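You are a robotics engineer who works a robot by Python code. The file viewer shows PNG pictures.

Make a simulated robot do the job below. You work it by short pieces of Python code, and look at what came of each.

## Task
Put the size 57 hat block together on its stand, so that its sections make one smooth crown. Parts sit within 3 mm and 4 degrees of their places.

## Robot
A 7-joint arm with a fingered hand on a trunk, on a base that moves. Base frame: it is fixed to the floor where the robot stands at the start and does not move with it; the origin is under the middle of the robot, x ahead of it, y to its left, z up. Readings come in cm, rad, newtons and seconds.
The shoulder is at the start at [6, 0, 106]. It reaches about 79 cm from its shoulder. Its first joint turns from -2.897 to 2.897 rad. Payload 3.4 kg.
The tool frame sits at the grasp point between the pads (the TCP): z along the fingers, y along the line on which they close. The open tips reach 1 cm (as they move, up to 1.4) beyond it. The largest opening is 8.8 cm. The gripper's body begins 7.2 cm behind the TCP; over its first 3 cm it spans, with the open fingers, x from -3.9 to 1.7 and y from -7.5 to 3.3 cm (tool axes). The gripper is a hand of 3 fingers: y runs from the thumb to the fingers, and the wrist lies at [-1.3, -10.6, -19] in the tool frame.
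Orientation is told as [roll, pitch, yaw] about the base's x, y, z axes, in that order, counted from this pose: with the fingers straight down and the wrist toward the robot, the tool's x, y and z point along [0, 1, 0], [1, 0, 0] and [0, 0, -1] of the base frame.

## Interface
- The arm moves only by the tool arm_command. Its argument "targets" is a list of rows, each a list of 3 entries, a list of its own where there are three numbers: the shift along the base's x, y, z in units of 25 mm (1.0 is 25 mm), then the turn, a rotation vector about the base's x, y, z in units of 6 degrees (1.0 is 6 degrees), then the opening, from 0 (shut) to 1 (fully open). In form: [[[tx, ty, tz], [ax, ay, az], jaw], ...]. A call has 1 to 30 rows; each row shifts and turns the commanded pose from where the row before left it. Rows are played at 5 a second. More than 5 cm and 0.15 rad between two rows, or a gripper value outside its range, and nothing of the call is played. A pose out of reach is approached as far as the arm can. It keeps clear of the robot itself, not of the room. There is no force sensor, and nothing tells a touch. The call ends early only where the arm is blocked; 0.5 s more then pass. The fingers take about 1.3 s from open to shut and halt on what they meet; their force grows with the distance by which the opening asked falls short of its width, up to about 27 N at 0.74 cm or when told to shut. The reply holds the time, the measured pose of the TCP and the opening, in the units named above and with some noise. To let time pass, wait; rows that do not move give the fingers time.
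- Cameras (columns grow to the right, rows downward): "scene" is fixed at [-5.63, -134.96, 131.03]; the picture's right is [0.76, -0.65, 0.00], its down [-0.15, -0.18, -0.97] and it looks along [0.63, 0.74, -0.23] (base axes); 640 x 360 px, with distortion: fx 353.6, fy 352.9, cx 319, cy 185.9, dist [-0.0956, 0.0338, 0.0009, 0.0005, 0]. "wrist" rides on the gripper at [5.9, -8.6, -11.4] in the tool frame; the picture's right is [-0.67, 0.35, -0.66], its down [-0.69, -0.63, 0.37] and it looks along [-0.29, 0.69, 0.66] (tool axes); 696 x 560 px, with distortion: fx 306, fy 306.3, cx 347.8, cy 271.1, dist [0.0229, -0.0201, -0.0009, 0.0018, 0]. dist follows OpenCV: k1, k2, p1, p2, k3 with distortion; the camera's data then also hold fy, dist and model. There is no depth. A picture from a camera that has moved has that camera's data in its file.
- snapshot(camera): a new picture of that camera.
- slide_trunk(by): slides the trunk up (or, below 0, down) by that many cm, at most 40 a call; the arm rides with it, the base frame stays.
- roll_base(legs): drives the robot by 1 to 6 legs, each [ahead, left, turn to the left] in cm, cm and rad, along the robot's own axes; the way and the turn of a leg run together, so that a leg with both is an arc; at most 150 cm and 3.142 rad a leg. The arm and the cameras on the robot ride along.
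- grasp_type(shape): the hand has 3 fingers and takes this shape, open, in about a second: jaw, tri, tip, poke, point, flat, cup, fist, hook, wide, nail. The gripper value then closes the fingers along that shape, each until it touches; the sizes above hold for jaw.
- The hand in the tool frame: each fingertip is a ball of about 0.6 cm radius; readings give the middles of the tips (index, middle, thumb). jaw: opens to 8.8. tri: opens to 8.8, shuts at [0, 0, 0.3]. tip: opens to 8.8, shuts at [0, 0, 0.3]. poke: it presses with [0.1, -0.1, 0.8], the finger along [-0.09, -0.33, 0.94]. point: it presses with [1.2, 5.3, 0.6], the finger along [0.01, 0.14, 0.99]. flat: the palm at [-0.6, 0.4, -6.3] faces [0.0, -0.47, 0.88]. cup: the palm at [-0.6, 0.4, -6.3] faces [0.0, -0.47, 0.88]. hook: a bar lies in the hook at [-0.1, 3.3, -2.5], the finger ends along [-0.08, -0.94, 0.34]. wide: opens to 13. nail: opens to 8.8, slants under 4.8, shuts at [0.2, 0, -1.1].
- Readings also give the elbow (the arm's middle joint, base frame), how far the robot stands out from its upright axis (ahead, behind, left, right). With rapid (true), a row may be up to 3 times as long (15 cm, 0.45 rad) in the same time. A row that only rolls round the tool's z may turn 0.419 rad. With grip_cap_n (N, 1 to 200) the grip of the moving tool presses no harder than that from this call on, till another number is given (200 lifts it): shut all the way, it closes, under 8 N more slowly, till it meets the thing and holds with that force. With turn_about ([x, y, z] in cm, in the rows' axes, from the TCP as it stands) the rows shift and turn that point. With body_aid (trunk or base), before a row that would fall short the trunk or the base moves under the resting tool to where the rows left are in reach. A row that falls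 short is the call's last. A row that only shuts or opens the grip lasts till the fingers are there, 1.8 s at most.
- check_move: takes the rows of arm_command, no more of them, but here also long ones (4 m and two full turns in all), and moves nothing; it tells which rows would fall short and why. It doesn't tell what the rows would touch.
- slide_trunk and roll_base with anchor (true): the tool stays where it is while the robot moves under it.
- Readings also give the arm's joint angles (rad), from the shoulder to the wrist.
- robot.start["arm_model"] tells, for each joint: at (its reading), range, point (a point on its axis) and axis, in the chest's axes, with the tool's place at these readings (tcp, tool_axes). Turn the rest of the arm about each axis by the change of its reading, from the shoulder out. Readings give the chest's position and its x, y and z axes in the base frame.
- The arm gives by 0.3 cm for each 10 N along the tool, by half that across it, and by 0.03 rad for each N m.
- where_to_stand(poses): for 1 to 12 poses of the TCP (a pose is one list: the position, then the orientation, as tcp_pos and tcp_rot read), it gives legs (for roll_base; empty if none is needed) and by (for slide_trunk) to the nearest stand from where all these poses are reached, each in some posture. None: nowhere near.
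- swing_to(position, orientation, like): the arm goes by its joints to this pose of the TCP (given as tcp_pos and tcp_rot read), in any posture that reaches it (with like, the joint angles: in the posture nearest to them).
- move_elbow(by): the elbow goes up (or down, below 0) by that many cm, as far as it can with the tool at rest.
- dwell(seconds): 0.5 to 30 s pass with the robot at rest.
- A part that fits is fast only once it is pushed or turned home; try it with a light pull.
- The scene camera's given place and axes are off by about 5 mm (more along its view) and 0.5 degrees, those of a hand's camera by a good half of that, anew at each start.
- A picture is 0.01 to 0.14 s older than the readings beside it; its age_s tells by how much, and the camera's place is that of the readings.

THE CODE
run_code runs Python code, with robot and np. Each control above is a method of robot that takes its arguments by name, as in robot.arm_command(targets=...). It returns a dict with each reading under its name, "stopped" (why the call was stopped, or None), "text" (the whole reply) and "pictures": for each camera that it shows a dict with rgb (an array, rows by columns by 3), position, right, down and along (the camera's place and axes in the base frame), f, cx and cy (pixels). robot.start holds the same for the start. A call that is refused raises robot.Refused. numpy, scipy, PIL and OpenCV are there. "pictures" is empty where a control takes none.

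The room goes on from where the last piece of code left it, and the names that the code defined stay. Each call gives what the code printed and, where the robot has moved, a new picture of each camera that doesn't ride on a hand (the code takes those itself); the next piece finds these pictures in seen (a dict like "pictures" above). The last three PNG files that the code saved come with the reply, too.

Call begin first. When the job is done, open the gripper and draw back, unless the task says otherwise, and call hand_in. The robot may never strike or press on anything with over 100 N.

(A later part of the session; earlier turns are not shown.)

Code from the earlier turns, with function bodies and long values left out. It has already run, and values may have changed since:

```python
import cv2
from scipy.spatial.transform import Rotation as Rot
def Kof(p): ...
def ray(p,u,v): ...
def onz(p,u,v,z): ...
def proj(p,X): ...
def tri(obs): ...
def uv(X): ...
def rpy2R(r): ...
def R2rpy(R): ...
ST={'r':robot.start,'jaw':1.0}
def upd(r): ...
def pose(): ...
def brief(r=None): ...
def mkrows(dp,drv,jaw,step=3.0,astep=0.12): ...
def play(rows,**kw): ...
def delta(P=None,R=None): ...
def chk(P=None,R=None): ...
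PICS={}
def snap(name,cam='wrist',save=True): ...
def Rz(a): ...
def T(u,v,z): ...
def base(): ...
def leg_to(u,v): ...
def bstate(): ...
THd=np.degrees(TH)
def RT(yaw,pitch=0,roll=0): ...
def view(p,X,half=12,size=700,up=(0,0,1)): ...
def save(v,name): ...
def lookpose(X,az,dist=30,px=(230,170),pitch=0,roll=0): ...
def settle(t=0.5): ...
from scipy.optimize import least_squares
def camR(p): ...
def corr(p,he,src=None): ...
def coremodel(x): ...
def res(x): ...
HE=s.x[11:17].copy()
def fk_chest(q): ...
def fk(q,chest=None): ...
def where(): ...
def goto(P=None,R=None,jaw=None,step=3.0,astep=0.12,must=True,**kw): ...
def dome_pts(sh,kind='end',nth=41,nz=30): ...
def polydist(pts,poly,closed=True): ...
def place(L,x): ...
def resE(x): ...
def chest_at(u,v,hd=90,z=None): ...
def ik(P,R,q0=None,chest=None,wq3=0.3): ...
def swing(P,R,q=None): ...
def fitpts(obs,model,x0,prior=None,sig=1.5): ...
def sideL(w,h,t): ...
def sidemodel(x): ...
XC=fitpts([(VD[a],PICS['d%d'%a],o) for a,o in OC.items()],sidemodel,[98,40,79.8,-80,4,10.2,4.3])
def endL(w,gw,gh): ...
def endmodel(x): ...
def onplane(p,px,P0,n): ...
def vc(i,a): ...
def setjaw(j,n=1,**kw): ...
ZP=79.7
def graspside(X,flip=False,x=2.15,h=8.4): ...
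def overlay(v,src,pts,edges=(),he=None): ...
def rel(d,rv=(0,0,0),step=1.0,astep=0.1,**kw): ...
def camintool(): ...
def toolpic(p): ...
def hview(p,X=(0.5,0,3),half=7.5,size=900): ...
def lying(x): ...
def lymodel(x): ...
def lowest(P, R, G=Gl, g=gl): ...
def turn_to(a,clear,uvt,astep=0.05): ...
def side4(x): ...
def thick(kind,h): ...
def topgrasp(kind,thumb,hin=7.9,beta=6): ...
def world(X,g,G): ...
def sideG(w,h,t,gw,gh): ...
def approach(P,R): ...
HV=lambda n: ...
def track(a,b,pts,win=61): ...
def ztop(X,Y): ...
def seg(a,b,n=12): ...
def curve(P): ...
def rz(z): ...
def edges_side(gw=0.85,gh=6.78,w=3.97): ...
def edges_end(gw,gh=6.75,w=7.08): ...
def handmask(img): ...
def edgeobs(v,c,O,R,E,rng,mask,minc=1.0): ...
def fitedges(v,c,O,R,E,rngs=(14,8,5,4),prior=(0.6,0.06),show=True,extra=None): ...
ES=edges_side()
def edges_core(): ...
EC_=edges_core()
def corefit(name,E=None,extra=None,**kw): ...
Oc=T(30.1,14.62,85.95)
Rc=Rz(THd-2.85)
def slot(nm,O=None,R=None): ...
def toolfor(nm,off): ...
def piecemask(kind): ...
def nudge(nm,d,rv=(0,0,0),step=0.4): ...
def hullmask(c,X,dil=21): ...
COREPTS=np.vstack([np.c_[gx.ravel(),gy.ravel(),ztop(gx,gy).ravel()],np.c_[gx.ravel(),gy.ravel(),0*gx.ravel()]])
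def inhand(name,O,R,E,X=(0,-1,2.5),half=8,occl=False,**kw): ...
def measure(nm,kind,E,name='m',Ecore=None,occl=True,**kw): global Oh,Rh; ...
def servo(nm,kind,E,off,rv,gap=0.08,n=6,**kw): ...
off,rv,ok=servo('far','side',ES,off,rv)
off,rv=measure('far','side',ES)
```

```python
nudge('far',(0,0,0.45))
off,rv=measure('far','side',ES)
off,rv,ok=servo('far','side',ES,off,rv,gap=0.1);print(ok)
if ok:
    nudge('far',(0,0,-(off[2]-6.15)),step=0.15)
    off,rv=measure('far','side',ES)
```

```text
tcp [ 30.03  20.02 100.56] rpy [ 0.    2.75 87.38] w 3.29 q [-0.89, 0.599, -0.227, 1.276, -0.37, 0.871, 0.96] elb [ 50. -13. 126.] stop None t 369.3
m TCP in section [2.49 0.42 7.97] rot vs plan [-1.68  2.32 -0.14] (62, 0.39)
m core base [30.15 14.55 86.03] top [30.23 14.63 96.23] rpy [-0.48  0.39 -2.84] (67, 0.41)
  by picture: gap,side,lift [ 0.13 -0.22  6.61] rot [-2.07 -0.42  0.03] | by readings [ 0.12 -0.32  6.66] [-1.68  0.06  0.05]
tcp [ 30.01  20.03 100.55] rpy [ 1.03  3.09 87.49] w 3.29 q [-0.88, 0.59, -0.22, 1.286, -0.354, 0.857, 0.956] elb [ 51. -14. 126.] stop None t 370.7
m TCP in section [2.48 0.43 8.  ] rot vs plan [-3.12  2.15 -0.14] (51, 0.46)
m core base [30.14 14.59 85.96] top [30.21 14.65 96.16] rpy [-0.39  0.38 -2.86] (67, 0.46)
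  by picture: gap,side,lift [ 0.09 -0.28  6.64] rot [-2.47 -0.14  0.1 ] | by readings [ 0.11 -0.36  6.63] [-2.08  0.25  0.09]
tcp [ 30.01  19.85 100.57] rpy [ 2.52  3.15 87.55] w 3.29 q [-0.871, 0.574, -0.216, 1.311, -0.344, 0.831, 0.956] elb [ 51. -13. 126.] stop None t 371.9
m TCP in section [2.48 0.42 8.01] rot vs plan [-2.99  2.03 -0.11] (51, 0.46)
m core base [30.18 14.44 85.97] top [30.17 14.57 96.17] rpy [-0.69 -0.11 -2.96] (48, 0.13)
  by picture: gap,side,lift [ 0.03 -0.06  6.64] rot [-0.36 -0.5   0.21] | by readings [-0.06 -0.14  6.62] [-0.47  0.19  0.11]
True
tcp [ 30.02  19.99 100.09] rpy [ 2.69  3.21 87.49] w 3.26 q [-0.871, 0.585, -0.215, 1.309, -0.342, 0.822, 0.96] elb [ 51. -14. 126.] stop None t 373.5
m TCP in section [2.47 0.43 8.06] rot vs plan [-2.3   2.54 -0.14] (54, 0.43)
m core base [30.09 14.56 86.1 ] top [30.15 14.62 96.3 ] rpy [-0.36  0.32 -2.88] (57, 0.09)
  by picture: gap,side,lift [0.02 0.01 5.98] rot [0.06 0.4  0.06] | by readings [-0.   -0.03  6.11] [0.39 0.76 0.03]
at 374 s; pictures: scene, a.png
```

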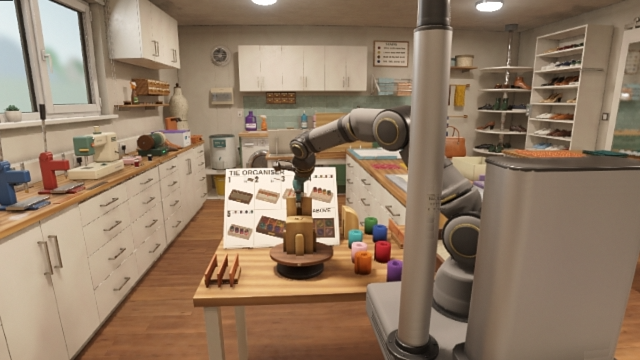

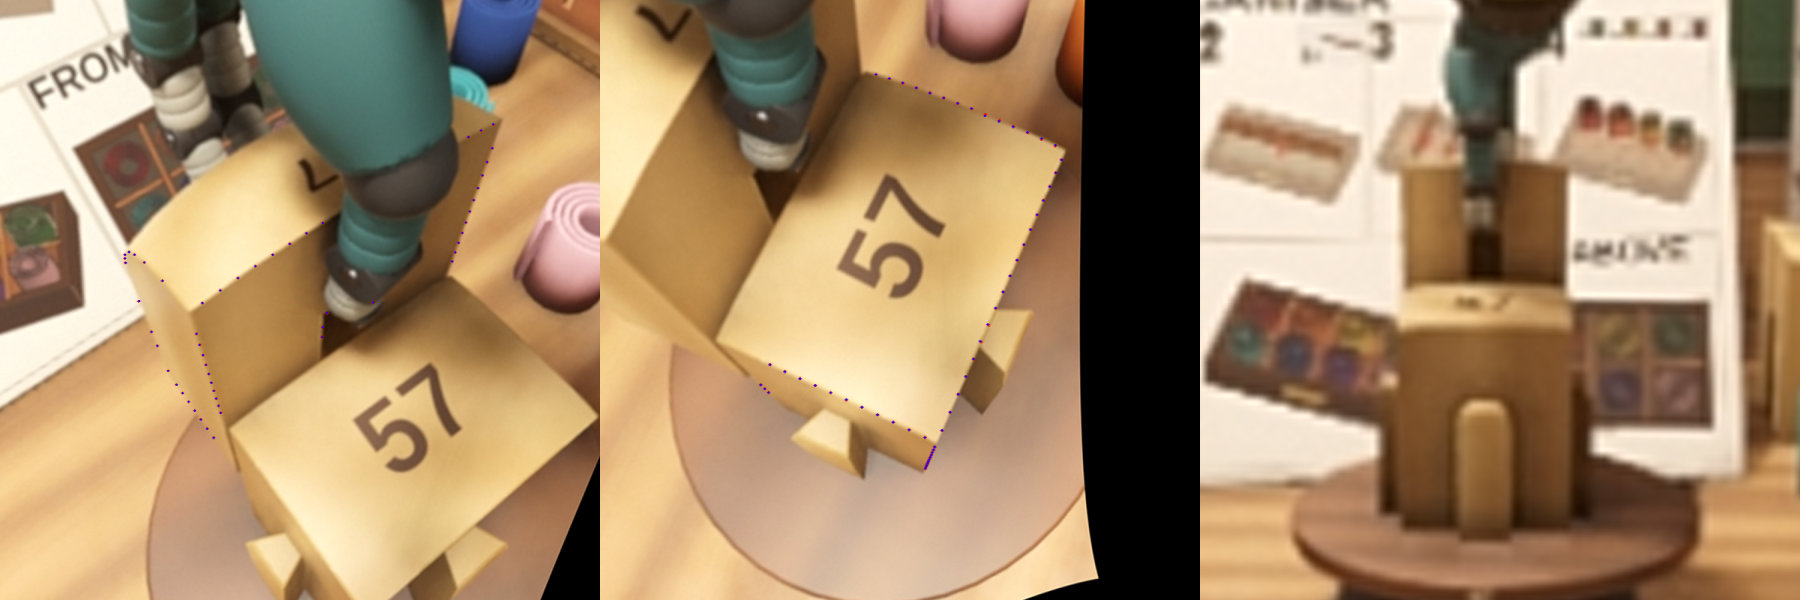

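```python
nudge('far',(0,0,-1.3),step=0.25)
off,rv=measure('far','side',ES)
if off[2]<5.0:
    nudge('far',(0,0,3.55-off[2]),step=0.25)
    off,rv=measure('far','side',ES)
```

```text
tcp [29.93 19.99 98.89] rpy [ 2.64  3.04 87.66] w 3.27 q [-0.876, 0.593, -0.222, 1.337, -0.353, 0.787, 0.981] elb [ 51. -13. 126.] stop None t 375.7
m TCP in section [2.47 0.44 8.07] rot vs plan [-2.31  2.44 -0.14] (50, 0.46)
m core base [30.14 14.6  85.92] top [30.13 14.69 96.12] rpy [-0.51 -0.08 -2.95] (51, 0.35)
  by picture: gap,side,lift [0.   0.07 4.94] rot [ 0.4  -0.02  0.31] | by readings [0.03 0.03 4.88] [0.32 0.49 0.2 ]
tcp [30.04 20.02 97.5 ] rpy [ 2.52  3.27 87.55] w 3.29 q [-0.878, 0.614, -0.225, 1.353, -0.354, 0.756, 0.995] elb [ 50. -13. 125.] stop None t 377.8
m TCP in section [2.48 0.45 8.06] rot vs plan [-2.15  3.    0.02] (34, 0.38)
m core base [30.19 14.67 85.96] top [30.22 14.73 96.16] rpy [-0.37  0.16 -2.88] (50, 0.06)
  by picture: gap,side,lift [-0.13  0.02  3.55] rot [0.21 0.9  0.3 ] | by readings [-0.05 -0.08  3.55] [0.37 1.27 0.27]
at 378 s; pictures: scene, a.png
```

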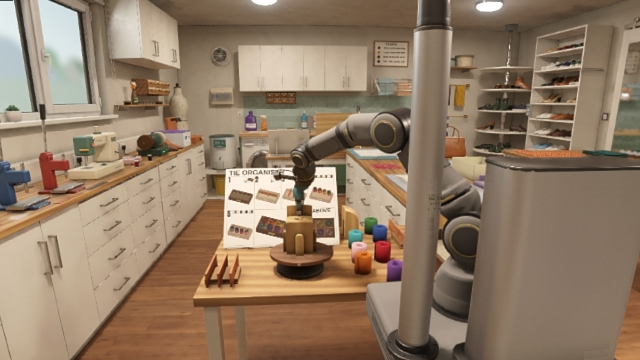

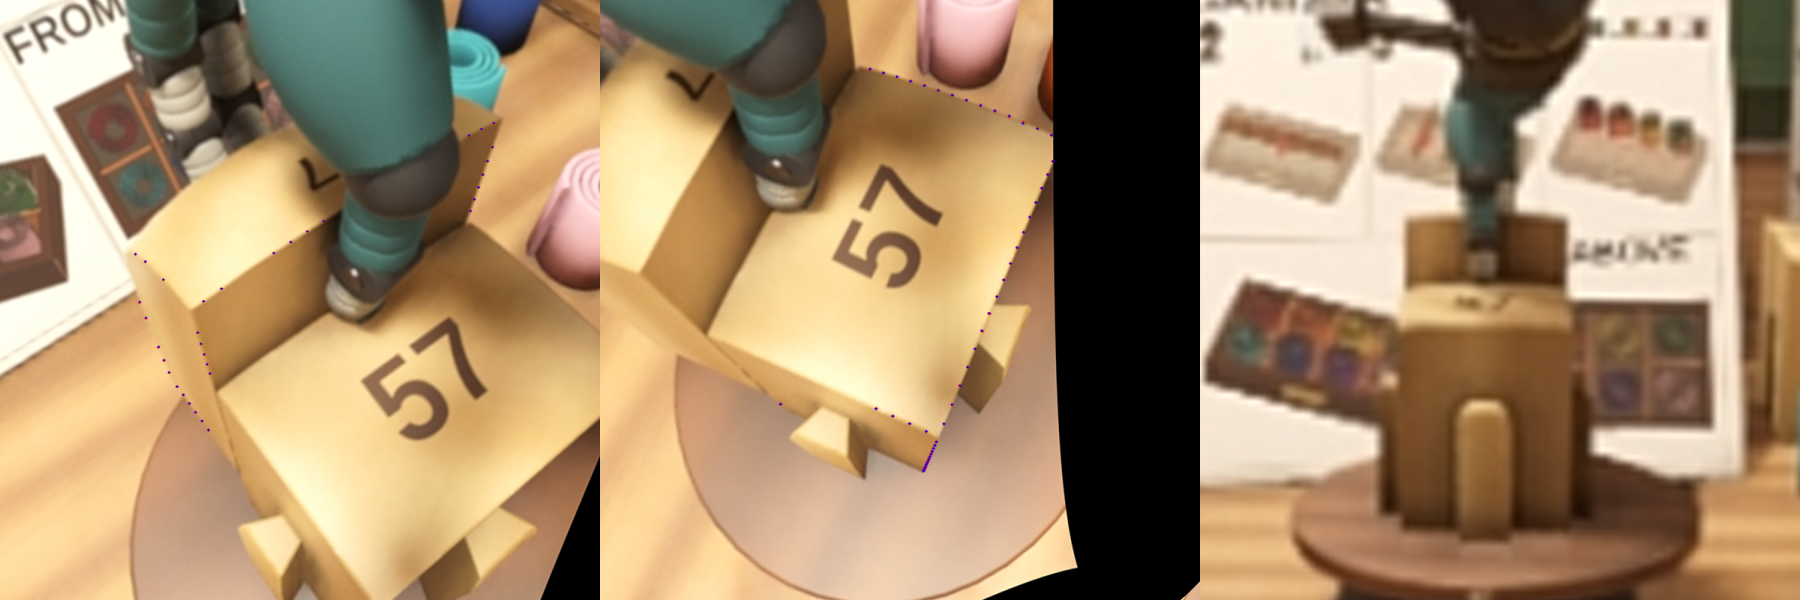

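```python
nudge('far',(0,0,-0.15))
def easeoff():
    for cap in (8,4,2,1):
        setjaw(0.0,2,grip_cap_n=cap)
    a=view(snap('s','scene',False),Oc+[0,0,8],11,600)
    setjaw(0.62,2);setjaw(0.75,2,grip_cap_n=200);settle();where()
    p=snap('m',save=False)
    save([a,view(p,Oc+[0,0,8],9,600),view(snap('s','scene',False),Oc+[0,0,8],11,600)],'a')
easeoff()
```

```text
tcp [29.99 19.98 97.36] rpy [ 2.52  3.15 87.55] w 3.29 q [-0.878, 0.613, -0.225, 1.354, -0.356, 0.752, 0.997] elb [ 50. -13. 125.] stop None t 378.9
w 3.85 [[0.55, 2.57, 0.35], [-0.92, 2.48, 0.26], [0.0, -2.77, 0.28]]
w 4.07 [[0.47, 2.55, 0.29], [-1.03, 2.56, 0.26], [0.04, -2.93, 0.26]]
w 4.11 [[0.47, 2.55, 0.29], [-0.85, 2.61, 0.26], [0.05, -2.88, 0.19]]
w 4.1 [[0.5, 2.66, 0.41], [-0.85, 2.61, 0.26], [-0.06, -2.87, 0.33]]
w 5.86 [[0.45, 3.31, 0.31], [-1.07, 3.3, 0.4], [-0.01, -3.7, 0.28]]
w 6.71 [[0.49, 3.94, 0.4], [-1.13, 3.88, 0.42], [0.02, -4.0, 0.32]]
tcp [30.07 19.91 97.24] rpy [ 2.58  3.5  87.66] w 6.69 q [-0.876, 0.614, -0.223, 1.358, -0.353, 0.752, 0.993] elb [ 50. -13. 125.] stop None t 385.2
at 385 s; pictures: scene, a.png
```

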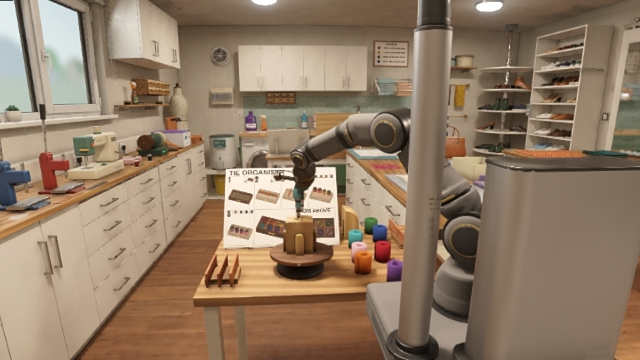

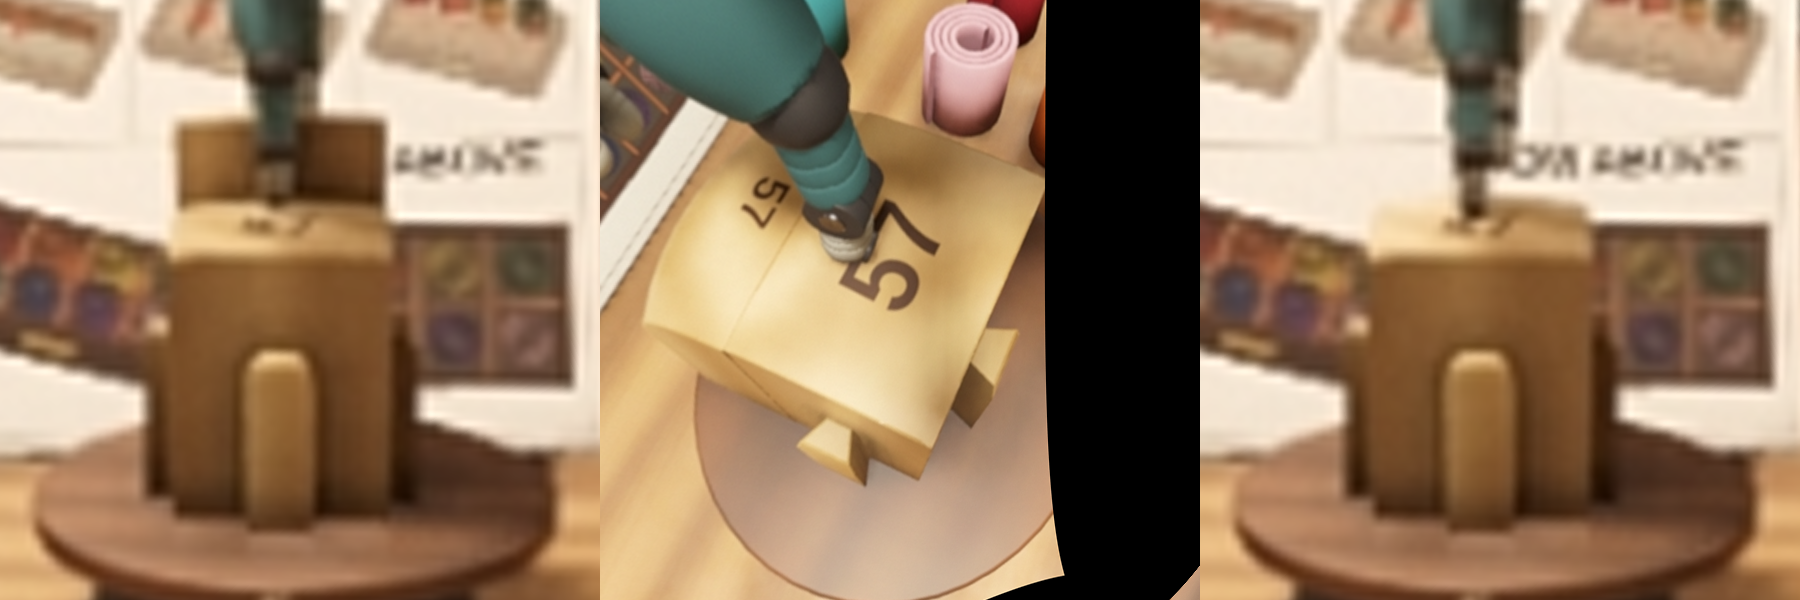

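```python
rel((0,0,10),step=1.5)
goto(T(58,16,108),RT(88));where()
upd(robot.roll_base(legs=[leg_to(96,-31)]));bstate();where()
swing(T(96,16,108),RT(85))
XC=np.r_[XC[:4]];XC[2]=ZP
def tablefit(name,X,E,ctr=(2,0,5),half=9):
    p=PICS[name];O=T(*X[:3]);R=Rz(THd+X[3]);v=view(p,O+R@ctr,half,800);c=corr(v,HE,p)
    O,R,img,st=fitedges(v,c,O,R,E,rngs=(18,10,5,4),prior=(0.5,0.015))
    e=Rot.from_matrix(Rz(-THd)@R).as_euler('xyz',degrees=True);print(name,uv(O),e,st)
    return np.r_[uv(O),e[2]],cv2.resize(img,(600,600),interpolation=cv2.INTER_AREA)
ims=[];xs=[]
for az in (115,80,50):
    P,R=lookpose(T(98.5,37,85),az,27);P[2]+=3
    goto(P,R);settle();where();snap('c%d'%az,save=False);x,im=tablefit('c%d'%az,XC,ES);xs.append(x);ims.append(im)
save(ims,'a');print(np.mean(xs,0),XC)
```

```text
tcp [ 57.91  15.99 107.9 ] rpy [ 0.11 -0.17 87.78] w 6.76 q [-0.567, -0.136, -0.391, 1.981, -0.286, 0.665, 0.377] elb [ 65. -25. 132.] stop None t 390.6
base uv [ 95.05 -31.27] hd 89.78158786652126 [53.3, 27.9, 26.8, 26.7] None
tcp [ 89.61  16.38 107.87] rpy [ 0.   -0.17 87.55] w 6.76 q [-0.567, -0.136, -0.389, 1.981, -0.286, 0.665, 0.379] elb [ 96. -25. 132.] stop None t 392.8
tcp [ 95.94  16.18 108.04] rpy [ 0.23  0.06 85.08] w 6.76 q [-0.017, -0.148, -0.056, 1.998, -0.054, 0.649, 0.079] elb [ 95. -25. 132.] stop None t 394.2
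tcp [110.89  29.12  95.69] rpy [ -0.29   0.11 100.67] w 6.76 q [0.398, 0.632, -0.016, 1.386, 0.597, 0.654, -0.988] elb [102.  -8. 125.] stop None t 396.9
c115 [98.49 38.7  79.94] [ -0.37   0.16 -93.26] (81, 0.57)
tcp [103.94  23.69  95.62] rpy [ 0.17 -0.23 65.72] w 6.76 q [-0.433, 0.386, -0.665, 1.873, 0.164, 0.332, 0.169] elb [ 92. -13. 129.] stop None t 399.1
c80 [98.25 38.75 79.95] [ -0.32  -0.04 -93.65] (36, 0.47)
tcp [96.77 22.53 95.75] rpy [ 0.06 -0.11 35.29] w 6.76 q [-1.03, 0.682, -1.129, 1.775, 0.077, 0.681, 1.018] elb [ 82. -13. 125.] stop None t 401.7
c50 [98.28 38.87 79.88] [ -0.48  -0.01 -92.85] (76, 0.52)
[ 98.34  38.77  79.92 -93.25] [ 98.55  39.03  79.7  -93.44]
at 402 s; pictures: scene, a.png
```

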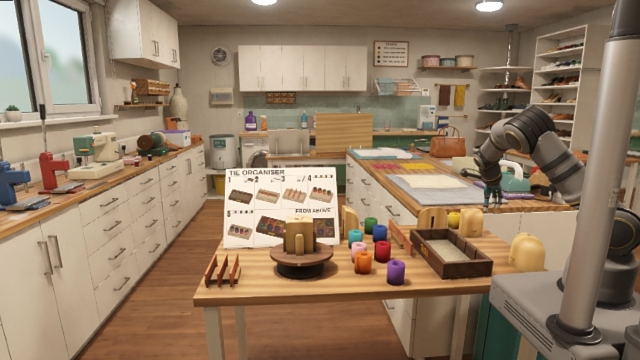

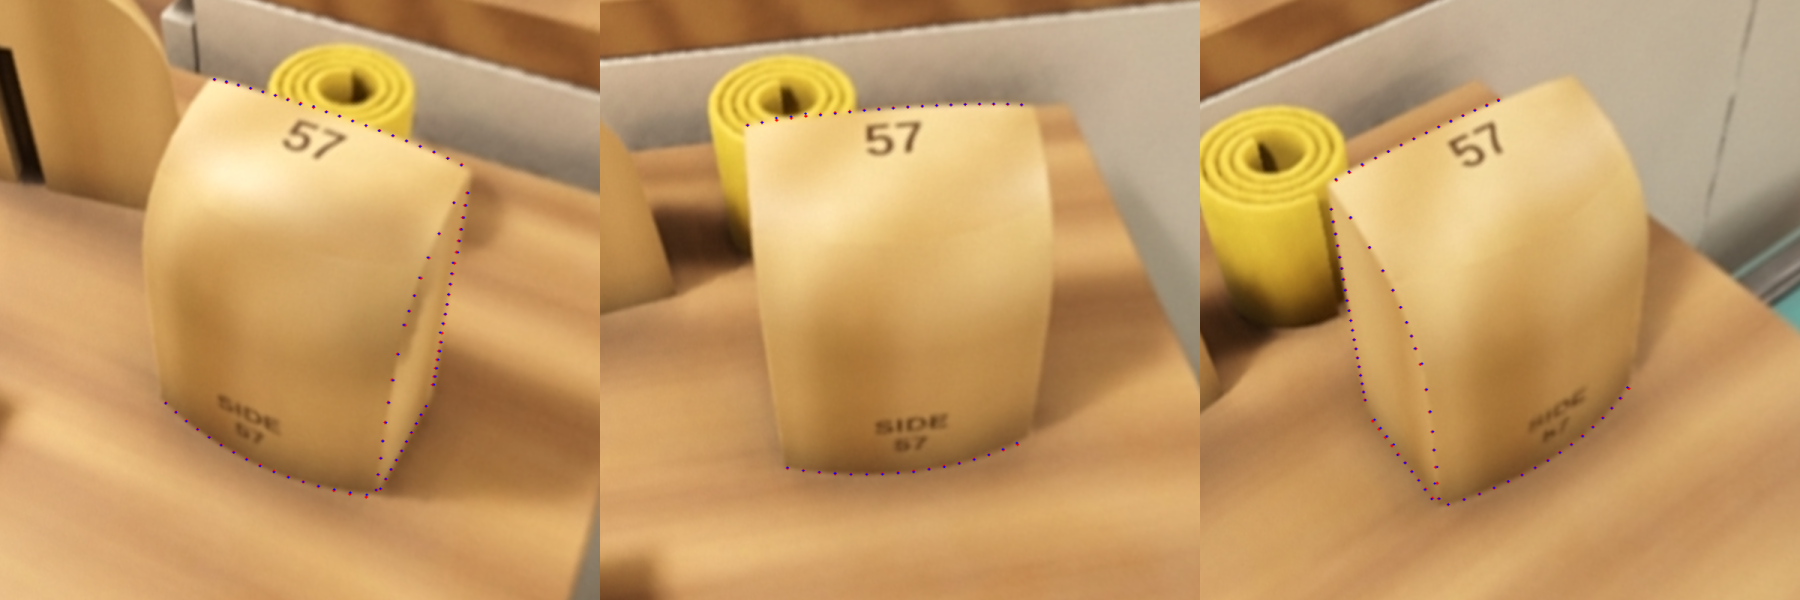

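```python
XC=np.array([98.4,38.92,ZP,-93.3])
ES2=[]
for P_,D_,ns in ES:
    if len(P_)==16 and abs(abs(P_[0,1])-3.97)<1e-6 and np.ptp(P_[:,1])<1e-6:
        n=np.cross(D_,[0,1,0])*-1;n[:,1]=0.3*np.sign(P_[0,1]);ns=ns+[n]
    ES2.append((P_,D_,ns))
print([e[2][-1][0] for e in ES2 if len(e[0])==16])
ES=ES2
g,G,wd=topgrasp('side','outer',8.0,5);P,R=world(XC,g,G)
goto(T(98,26,104),RT(70));setjaw(0.8)
print(ik(P,R));swing(P+[0,0,14],R)
approach(P,R)
Oh,Rh=-G.T@g,G.T
snap('k0',save=False);Oh,Rh,i0=inhand('k0',Oh,Rh,ES,rngs=(20,10,5,4));save(i0,'a')
```

```text
[array([ 1. , -0.3,  0. ]), array([1. , 0.3, 0. ]), array([ 7.13, -2.37, -0.  ])]
w 7.19 [[0.51, 4.13, 0.41], [-0.93, 4.14, 0.42], [0.03, -4.22, 0.35]]
(array([ 0.08,  0.85,  0.  ,  1.33,  0.04,  0.23, -0.05]), 0.0, 0.0)
tcp [ 98.05  36.62 101.67] rpy [ 0.11 -5.04 86.57] w 7.21 q [0.063, 0.651, -0.016, 1.192, 0.031, 0.565, -0.03] elb [ 96.  -6. 125.] stop None t 406.6
tcp [98.11 36.66 87.71] rpy [ 0.   -4.93 86.46] w 7.21 q [0.072, 0.853, -0.002, 1.321, 0.042, 0.236, -0.047] elb [ 96.  -3. 121.] stop None t 410.8
aim [98.17 36.62 87.73]
k0 TCP in section [ 2.32 -0.3   7.92] rot vs plan [-0.13 -0.5   0.65] (70, 0.66)
at 411 s; pictures: scene, a.png
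```

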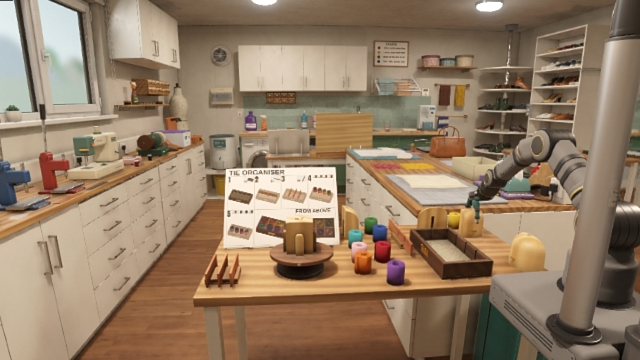

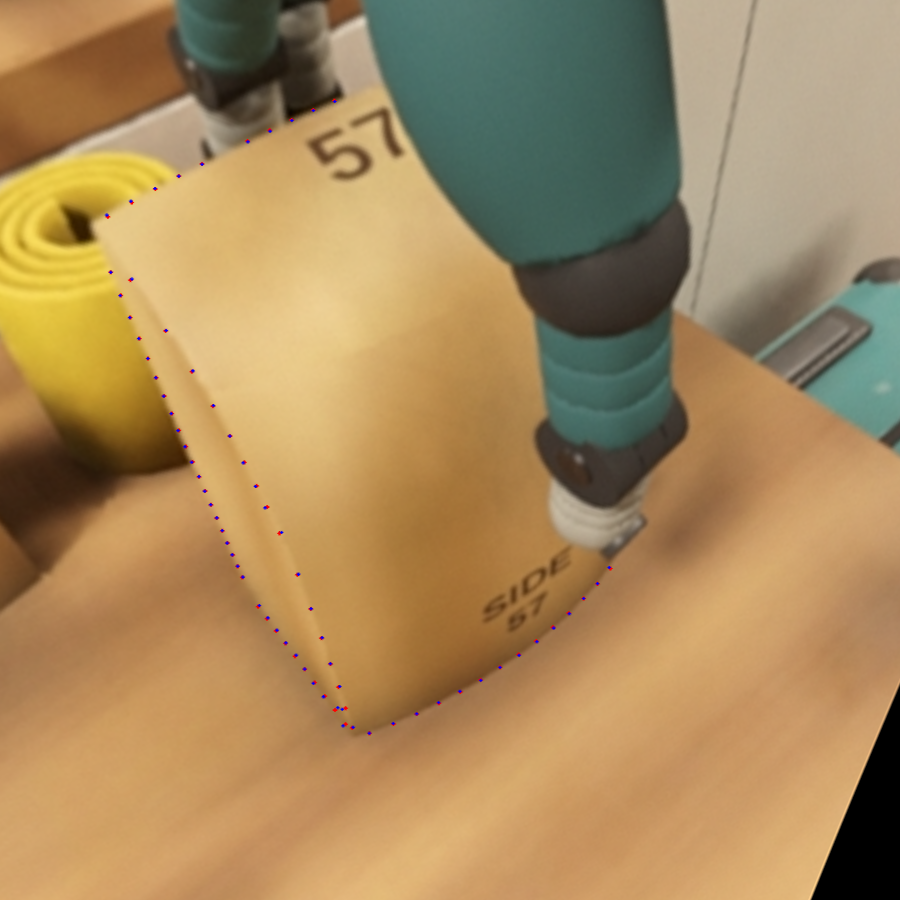

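```python
def griptest(E,j=0.64):
    global Oh,Rh
    setjaw(j,2);setjaw(0.0,3);where()
    snap('k0',save=False);Oh,Rh,i0=inhand('k0',Oh,Rh,E,rngs=(20,10,5,4))
    rel((0,0,0.9),step=0.4);settle();where()
    snap('k1',save=False);Oh,Rh,i1=inhand('k1',Oh,Rh,E,rngs=(20,10,5,4))
    settle(6);print(ST['r']['fingertips'])
    snap('k2',save=False);Oh,Rh,i2=inhand('k2',Oh,Rh,E,rngs=(20,10,5,4))
    save([i0,i2],'a')
griptest(ES)
```

```text
w 5.52 [[0.45, 3.35, 0.36], [-0.97, 3.4, 0.48], [0.02, -3.3, 0.3]]
w 3.5 [[0.55, 2.57, 0.32], [-0.89, 2.58, 0.27], [0.03, -2.59, 0.16]]
tcp [98.07 36.62 87.72] rpy [ 0.   -5.16 86.52] w 3.5 q [0.07, 0.852, -0.003, 1.326, 0.042, 0.229, -0.047] elb [ 97.  -3. 121.] stop None t 413.7
k0 TCP in section [ 2.52 -0.38  8.1 ] rot vs plan [-0.3  -1.64  0.64] (77, 0.66)
tcp [98.12 36.57 88.47] rpy [-0.   -5.21 86.34] w 3.47 q [0.066, 0.836, -0.005, 1.328, 0.04, 0.239, -0.044] elb [ 97.  -3. 121.] stop None t 415.3
k1 TCP in section [ 2.59 -0.39  8.15] rot vs plan [-0.74 -2.92  0.79] (79, 0.58)
[[0.55, 2.57, 0.32], [-0.89, 2.58, 0.27], [0.02, -2.65, 0.25]]
k2 TCP in section [ 2.58 -0.43  8.17] rot vs plan [-0.54 -2.77  1.53] (78, 0.54)
at 421 s; pictures: scene, a.png
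```

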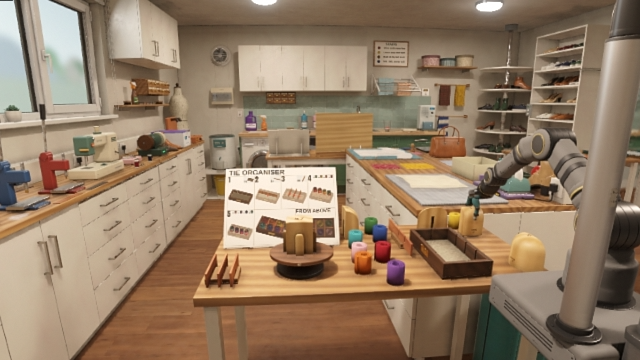

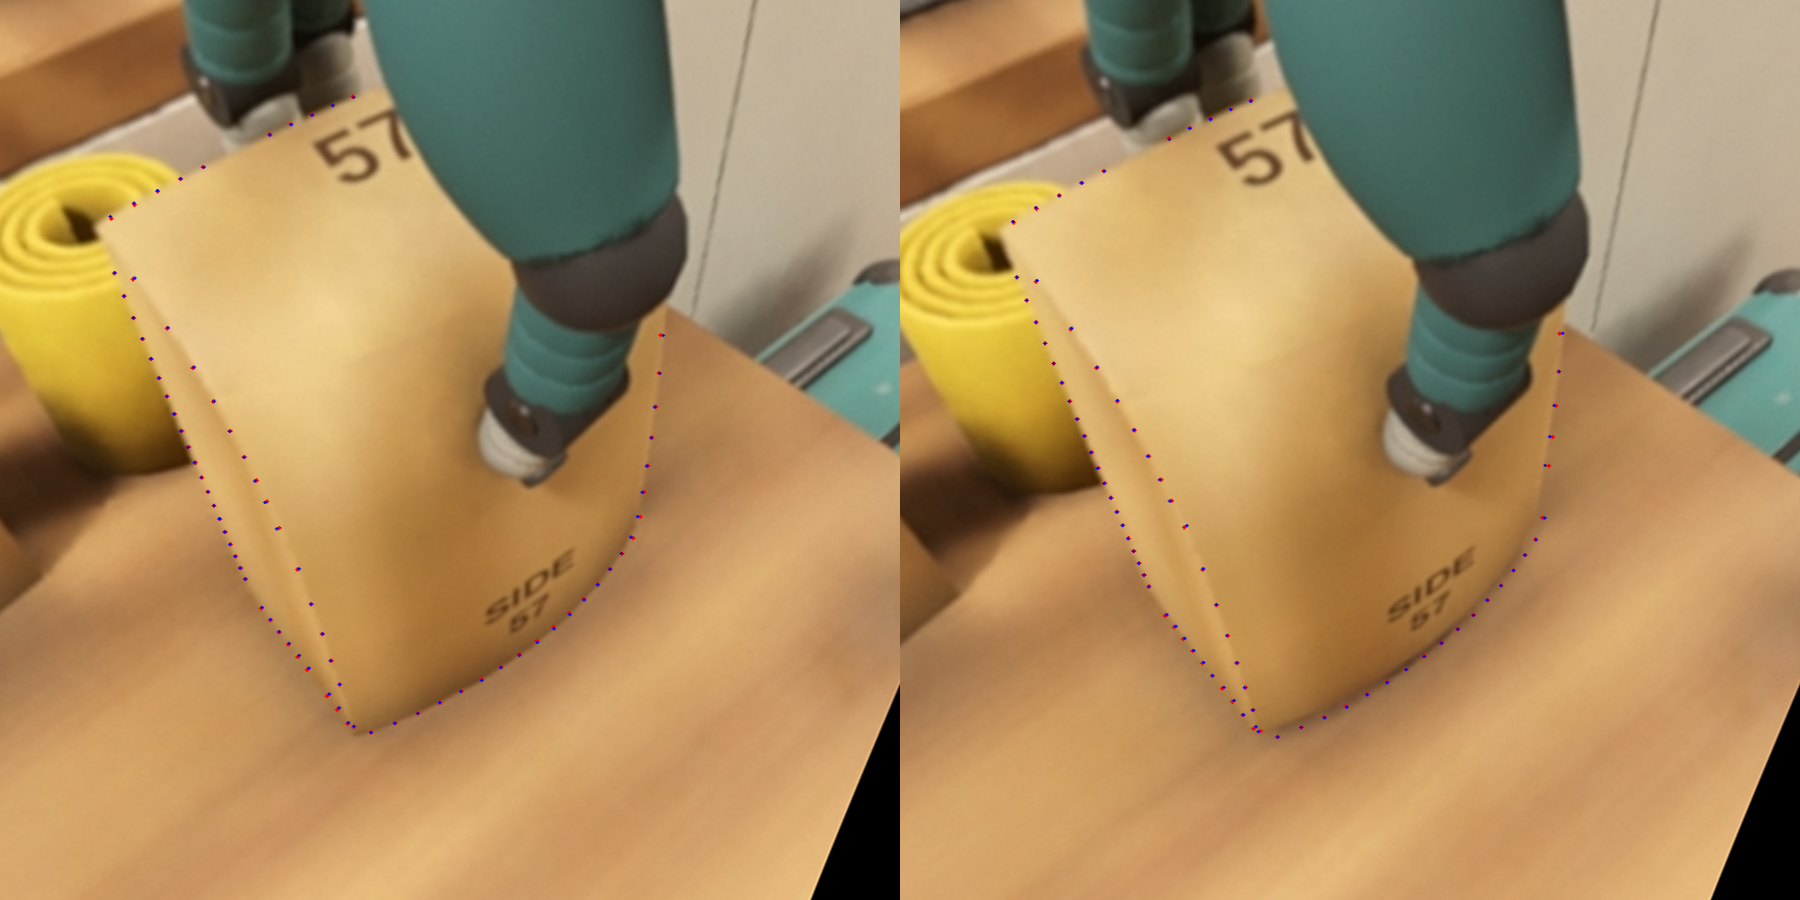

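```python
rel((0,-1,4),step=0.8);snap('k5',save=False);Oh,Rh,img=inhand('k5',Oh,Rh,ES)
rel((0,-4,8),step=1.2);where()
rel((-10,-14,0),step=1.5);where();snap('k6',save=False);Oh,Rh,img=inhand('k6',Oh,Rh,ES)
upd(robot.roll_base(legs=[leg_to(64,-35)]));bstate();where()
snap('k7',save=False);Oh,Rh,img=inhand('k7',Oh,Rh,ES);save(img,'a')
P,R=toolfor('near',(2.0,0,8.2));print(uv(P),ik(P,R),chk(P,R))
```

```text
k5 TCP in section [ 2.42 -0.4   8.08] rot vs plan [-1.73 -0.54  0.66] (71, 0.54)
tcp [ 97.94  31.46 100.66] rpy [ 0.   -5.33 86.34] w 3.34 q [0.072, 0.447, -0.009, 1.543, 0.038, 0.415, -0.047] elb [ 96. -11. 128.] stop None t 425.0
tcp [ 88.09  17.52 100.56] rpy [ 0.   -5.44 86.4 ] w 3.34 q [-0.367, -0.03, -0.152, 2.162, -0.588, 0.342, 0.764] elb [ 94. -22. 132.] stop None t 427.8
k6 TCP in section [ 2.56 -0.49  8.2 ] rot vs plan [-2.09 -0.77  1.88] (74, 0.49)
base uv [ 64.34 -34.73] hd 89.43781318944276 [53.5, 28.0, 27.7, 27.5] None
tcp [ 57.83  13.88 100.71] rpy [ 0.   -5.27 85.83] w 3.37 q [-0.367, -0.031, -0.154, 2.162, -0.581, 0.344, 0.757] elb [ 64. -26. 132.] stop None t 429.9
k7 TCP in section [ 2.51 -0.44  8.2 ] rot vs plan [-2.04 -0.62  1.3 ] (71, 0.5)
[ 29.29   7.36 102.35] (array([-0.99,  0.36,  0.  ,  1.62, -0.83,  0.96,  1.47]), 0.0, 0.0) every row is in reach
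fingertips at the last pose, as now bent (base frame): [[52.3, -56.9, 102.2], [53.5, -57.8, 102.2], [49.4, -61.3, 101.9]]
at 430 s; pictures: scene, a.png
```

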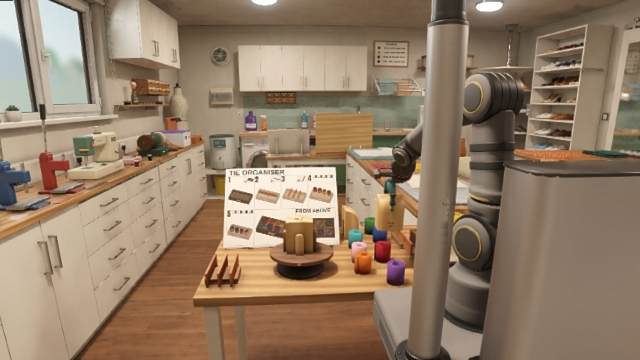

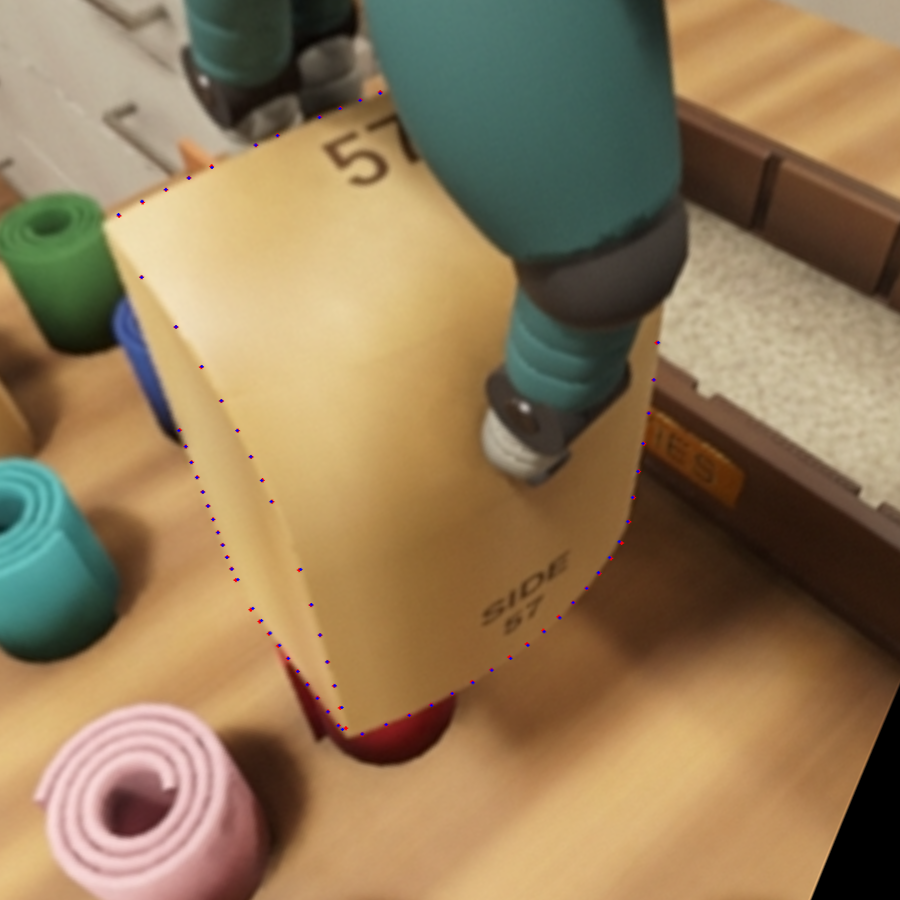

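```python
sp=snap('s_ref','scene',False)
def scenecal(sp):
    v=view(sp,Oc+[0,0,6],10,500);he=np.zeros(6);mask=np.zeros((500,500),bool)
    for rng in (24,14,8,6):
        c=corr(v,he,sp);P_,Q,N=edgeobs(v,c,Oc,Rc,EC_,rng,mask)
        f=lambda x:np.r_[((proj(corr(v,x,sp),Oc+P_@Rc.T)-Q)*N).sum(1)/2,x[:3]/0.5,x[3:]/0.009]
        s_=least_squares(f,he,loss='soft_l1',x_scale=[1,1,1,.01,.01,.01]);he=s_.x
    img=np.ascontiguousarray(v['rgb'].copy())
    for a in proj(corr(v,he,sp),Oc+P_@Rc.T): cv2.circle(img,(int(a[0]*8),int(a[1]*8)),12,(255,0,0),-1,cv2.LINE_AA,3)
    return he,img
# coarse start from the near tongue's foot
HS,img=scenecal(sp);print(HS[:3],np.degrees(HS[3:]))
goto(T(44,7.2,102.3),R,step=1.5);goto(P,R,step=1.2);settle(1);where()
snap('m',save=False);Oh,Rh,i1=inhand('m',Oh,Rh,ES)
save([cv2.resize(img,(700,700)),cv2.resize(i1,(700,700))],'a');save(PICS['m'],'b')
```

```text
[-0.01 -0.07  0.04] [-0.2   0.38  0.05]
tcp [ 29.1    6.94 102.16] rpy [-2.41 -5.96 86.06] w 3.3 q [-0.766, 0.375, 0.291, 1.618, -0.949, 1.023, 1.532] elb [ 55. -20. 129.] stop None t 437.3
m TCP in section [ 2.49 -0.4   8.21] rot vs plan [-2.88 -0.22 -0.05] (79, 0.52)
at 437 s; pictures: scene, a.png, b.png
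```

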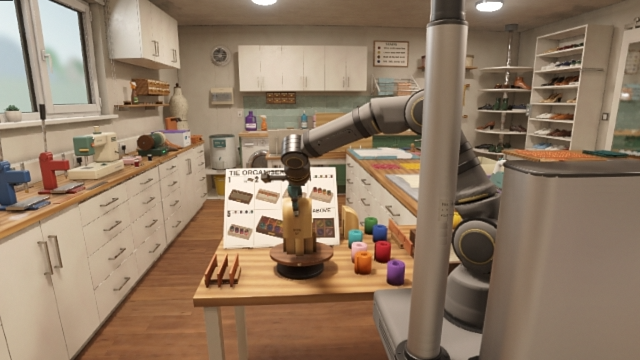

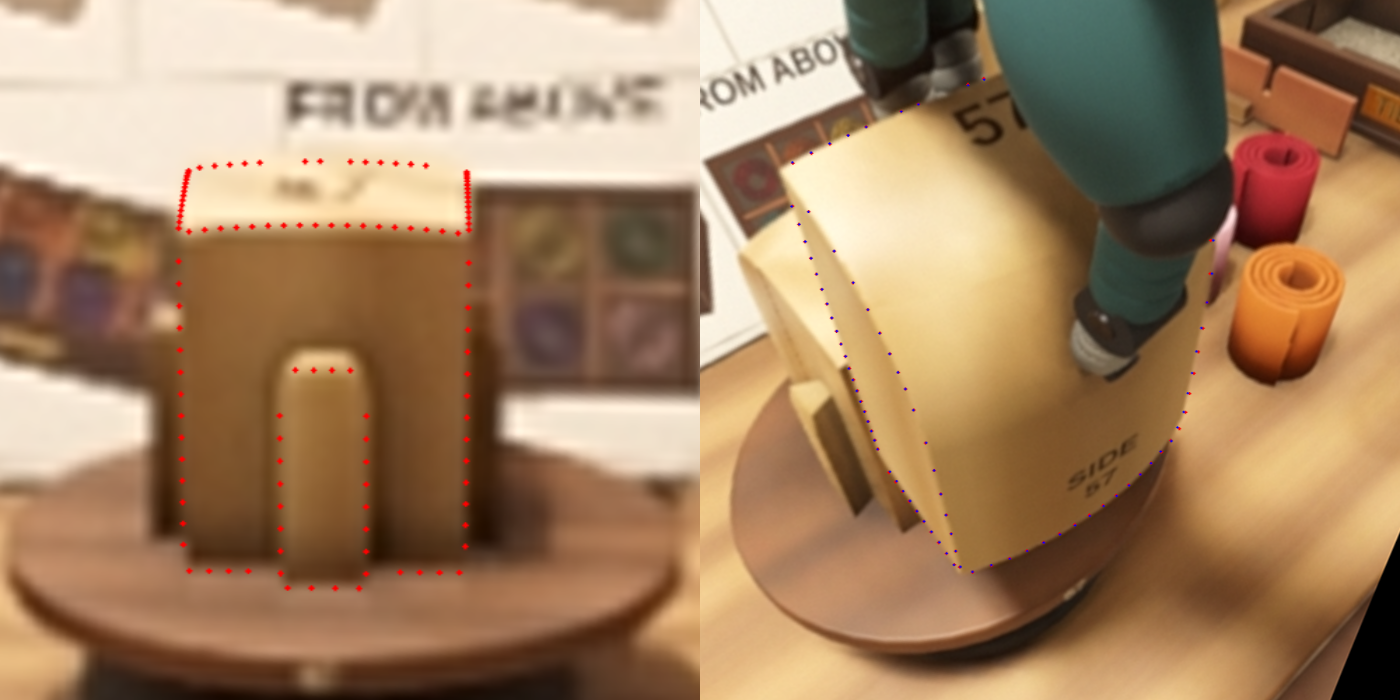

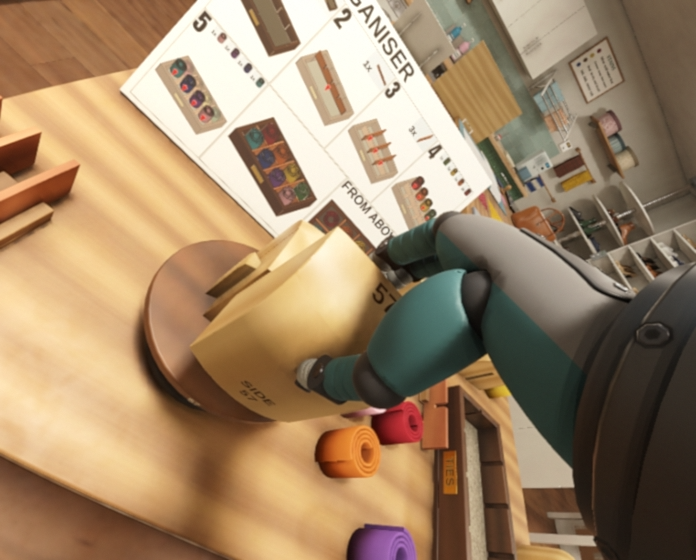

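```python
def rim(r,cx=0,cy=0,z=0):
    th=np.linspace(0,2*np.pi,90,endpoint=False);P_,D_=curve(np.c_[cx+r*np.cos(th),cy+r*np.sin(th),z+0*th]);return (P_,D_,[np.tile([0,0,1.],(90,1))])
pts=[]
for n in('r0','r45','r90','r125','r175'):
    O,Rr,_=corefit(n);p=PICS[n];v=view(p,Oc+[0,0,2],13,800);c=corr(v,HE,p)
    mask=handmask(v['rgb'])|hullmask(c,O+np.vstack([COREPTS*[1.3,1.4,1]])@Rr.T)
    P_,Q,N=edgeobs(v,c,O,Rr,[rim(10.6)],16,mask)
    L=np.array([Rr.T@(onplane(c,q,O,Rr[:,2])-O) for q in Q]);pts.append(L)
    f=lambda x:np.hypot(L[:,0]-x[0],L[:,1]-x[1])-x[2];print('   rim',least_squares(f,[0,0,10.5],loss='soft_l1',f_scale=0.05).x,len(L))
def scenelat(nm,kind,show=True):
    """sideways offset of the held section from the scene picture: (at foot, roll deg)"""
    sp=snap('s','scene',False);v=view(sp,Oc+[0,0,11],13,650);c=corr(v,HS,sp);P,R=pose();O=P+R@Oh;Rp=R@Rh
    E=[e for e in ES if len(e[0])==16 and np.ptp(e[0][:,1])<1e-6]
    E=[(*seg((x,y,0.3),(x,y,7),14),[np.tile([1.,0,0],(14,1))]) for x,y in((4.15,-3.97),(4.15,3.97))]
    x=np.zeros(2);mask=np.zeros((650,650),bool)
    def PR(x): return O+Rp[:,1]*x[0],Rp@Rot.from_rotvec([x[1],0,0]).as_matrix()
    for rng in(14,9,6):
        P_,Q,N=edgeobs(v,c,*PR(x),E,rng,mask,0.6)
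        f=lambda x:np.r_[((proj(c,PR(x)[0]+P_@PR(x)[1].T)-Q)*N).sum(1)/2,x[0]/0.5,x[1]/0.015]
        x=least_squares(f,x,loss='soft_l1',x_scale=[1,.1]).x
    img=np.ascontiguousarray(v['rgb'].copy());O2,R2=PR(x)
    for a,b in zip(proj(c,O2+P_@R2.T),Q):
        cv2.circle(img,(int(a[0]*8),int(a[1]*8)),12,(255,0,0),-1,cv2.LINE_AA,3);cv2.circle(img,(int(b[0]*8),int(b[1]*8)),8,(0,0,255),-1,cv2.LINE_AA,3)
    Os,Rs=slot(nm);print('  scene: side',(Rs.T@(O2-Os))[1].round(2),'shift',x[0].round(2),'roll',np.degrees(Rot.from_matrix(Rs.T@R2).as_rotvec()[0]).round(1))
    return (Rs.T@(O2-Os))[1],img
s_,img=scenelat('near','side');save(img,'a')
```

```text
r0 core base [29.9  14.75 86.04] top [29.89 14.7  96.24] rpy [ 0.28 -0.03 -3.05] (106, 0.5)
   rim [-0.05 -0.   10.75] 48
r45 core base [29.99 14.65 85.88] top [29.99 14.61 96.08] rpy [ 0.2   0.05 -2.75] (148, 0.58)
   rim [ 0.01 -0.19 10.47] 36
r90 core base [30.01 14.6  85.97] top [30.02 14.58 96.17] rpy [ 0.09  0.07 -2.84] (103, 0.47)
   rim [-0.07 -0.25 10.38] 35
r125 core base [30.13 14.6  85.91] top [30.13 14.64 96.11] rpy [-0.25 -0.   -2.89] (150, 0.5)
   rim [-0.21 -0.04 10.57] 34
r175 core base [30.29 14.46 86.07] top [30.26 14.52 96.27] rpy [-0.31 -0.19 -2.81] (116, 0.51)
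   rim [-0.31  0.1  10.7 ] 40
  scene: side -0.27 shift -0.04 roll -0.0
at 437 s; pictures: a.png
```

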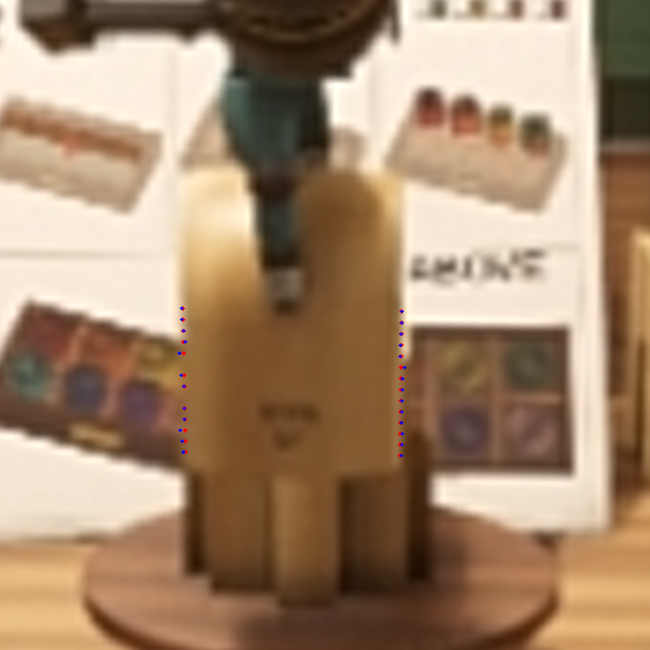

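```python
def measure2(nm='near',kind='side',E=None):
    global Oh,Rh
    snap('m',save=False);P,R=pose();Oh,Rh,i1=inhand('m',Oh,Rh,E or ES,rngs=(10,6,4,4))
    Os,Rs=slot(nm);off=Rs.T@(P+R@Oh-Os);rv=np.degrees(Rot.from_matrix(Rs.T@R@Rh).as_rotvec())
    print('  readings',off,rv);s_,i2=scenelat(nm,kind);off[1]=0.7*s_+0.3*off[1]
    p=PICS['m'];save([cv2.resize(i1,(650,650),interpolation=cv2.INTER_AREA),i2,view(p,Oc+Rc@[-4,-2.8,8],4,650)['rgb'][:,100:550]],'a')
    return off,rv
off,rv=measure2()
nudge('near',(0.7-off[0],-off[1],7.3-off[2]),-rv*0.7);off,rv=measure2()
nudge('near',(0.2-off[0],-off[1]*0.7,7.1-off[2]),-rv*0.5);off,rv=measure2()
```

```text
m TCP in section [ 2.47 -0.39  8.21] rot vs plan [-2.85 -0.05 -0.1 ] (74, 0.56)
  readings [ 2.35 -0.23  8.04] [-0.45  0.92 -1.4 ]
  scene: side -0.27 shift -0.04 roll -0.1
tcp [ 29.48   8.99 101.44] rpy [-2.46 -5.44 87.03] w 3.3 q [-0.733, 0.407, 0.279, 1.588, -0.946, 0.979, 1.482] elb [ 55. -19. 129.] stop None t 439.4
m TCP in section [ 2.54 -0.5   8.26] rot vs plan [-2.83 -0.84  2.76] (73, 0.47)
  readings [0.38 0.   7.2 ] [-0.37 -0.45  2.41]
  scene: side -0.07 shift -0.07 roll 0.4
tcp [ 29.52   9.08 101.41] rpy [-2.75 -5.44 85.77] w 3.34 q [-0.742, 0.426, 0.276, 1.566, -0.948, 1.005, 1.496] elb [ 55. -19. 129.] stop None t 440.8
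m TCP in section [ 2.57 -0.49  8.29] rot vs plan [-2.6  -0.95  2.2 ] (77, 0.5)
  readings [0.29 0.18 7.15] [ 0.14 -0.56  0.56]
  scene: side 0.05 shift -0.13 roll 1.8
at 441 s; pictures: scene, a.png
```

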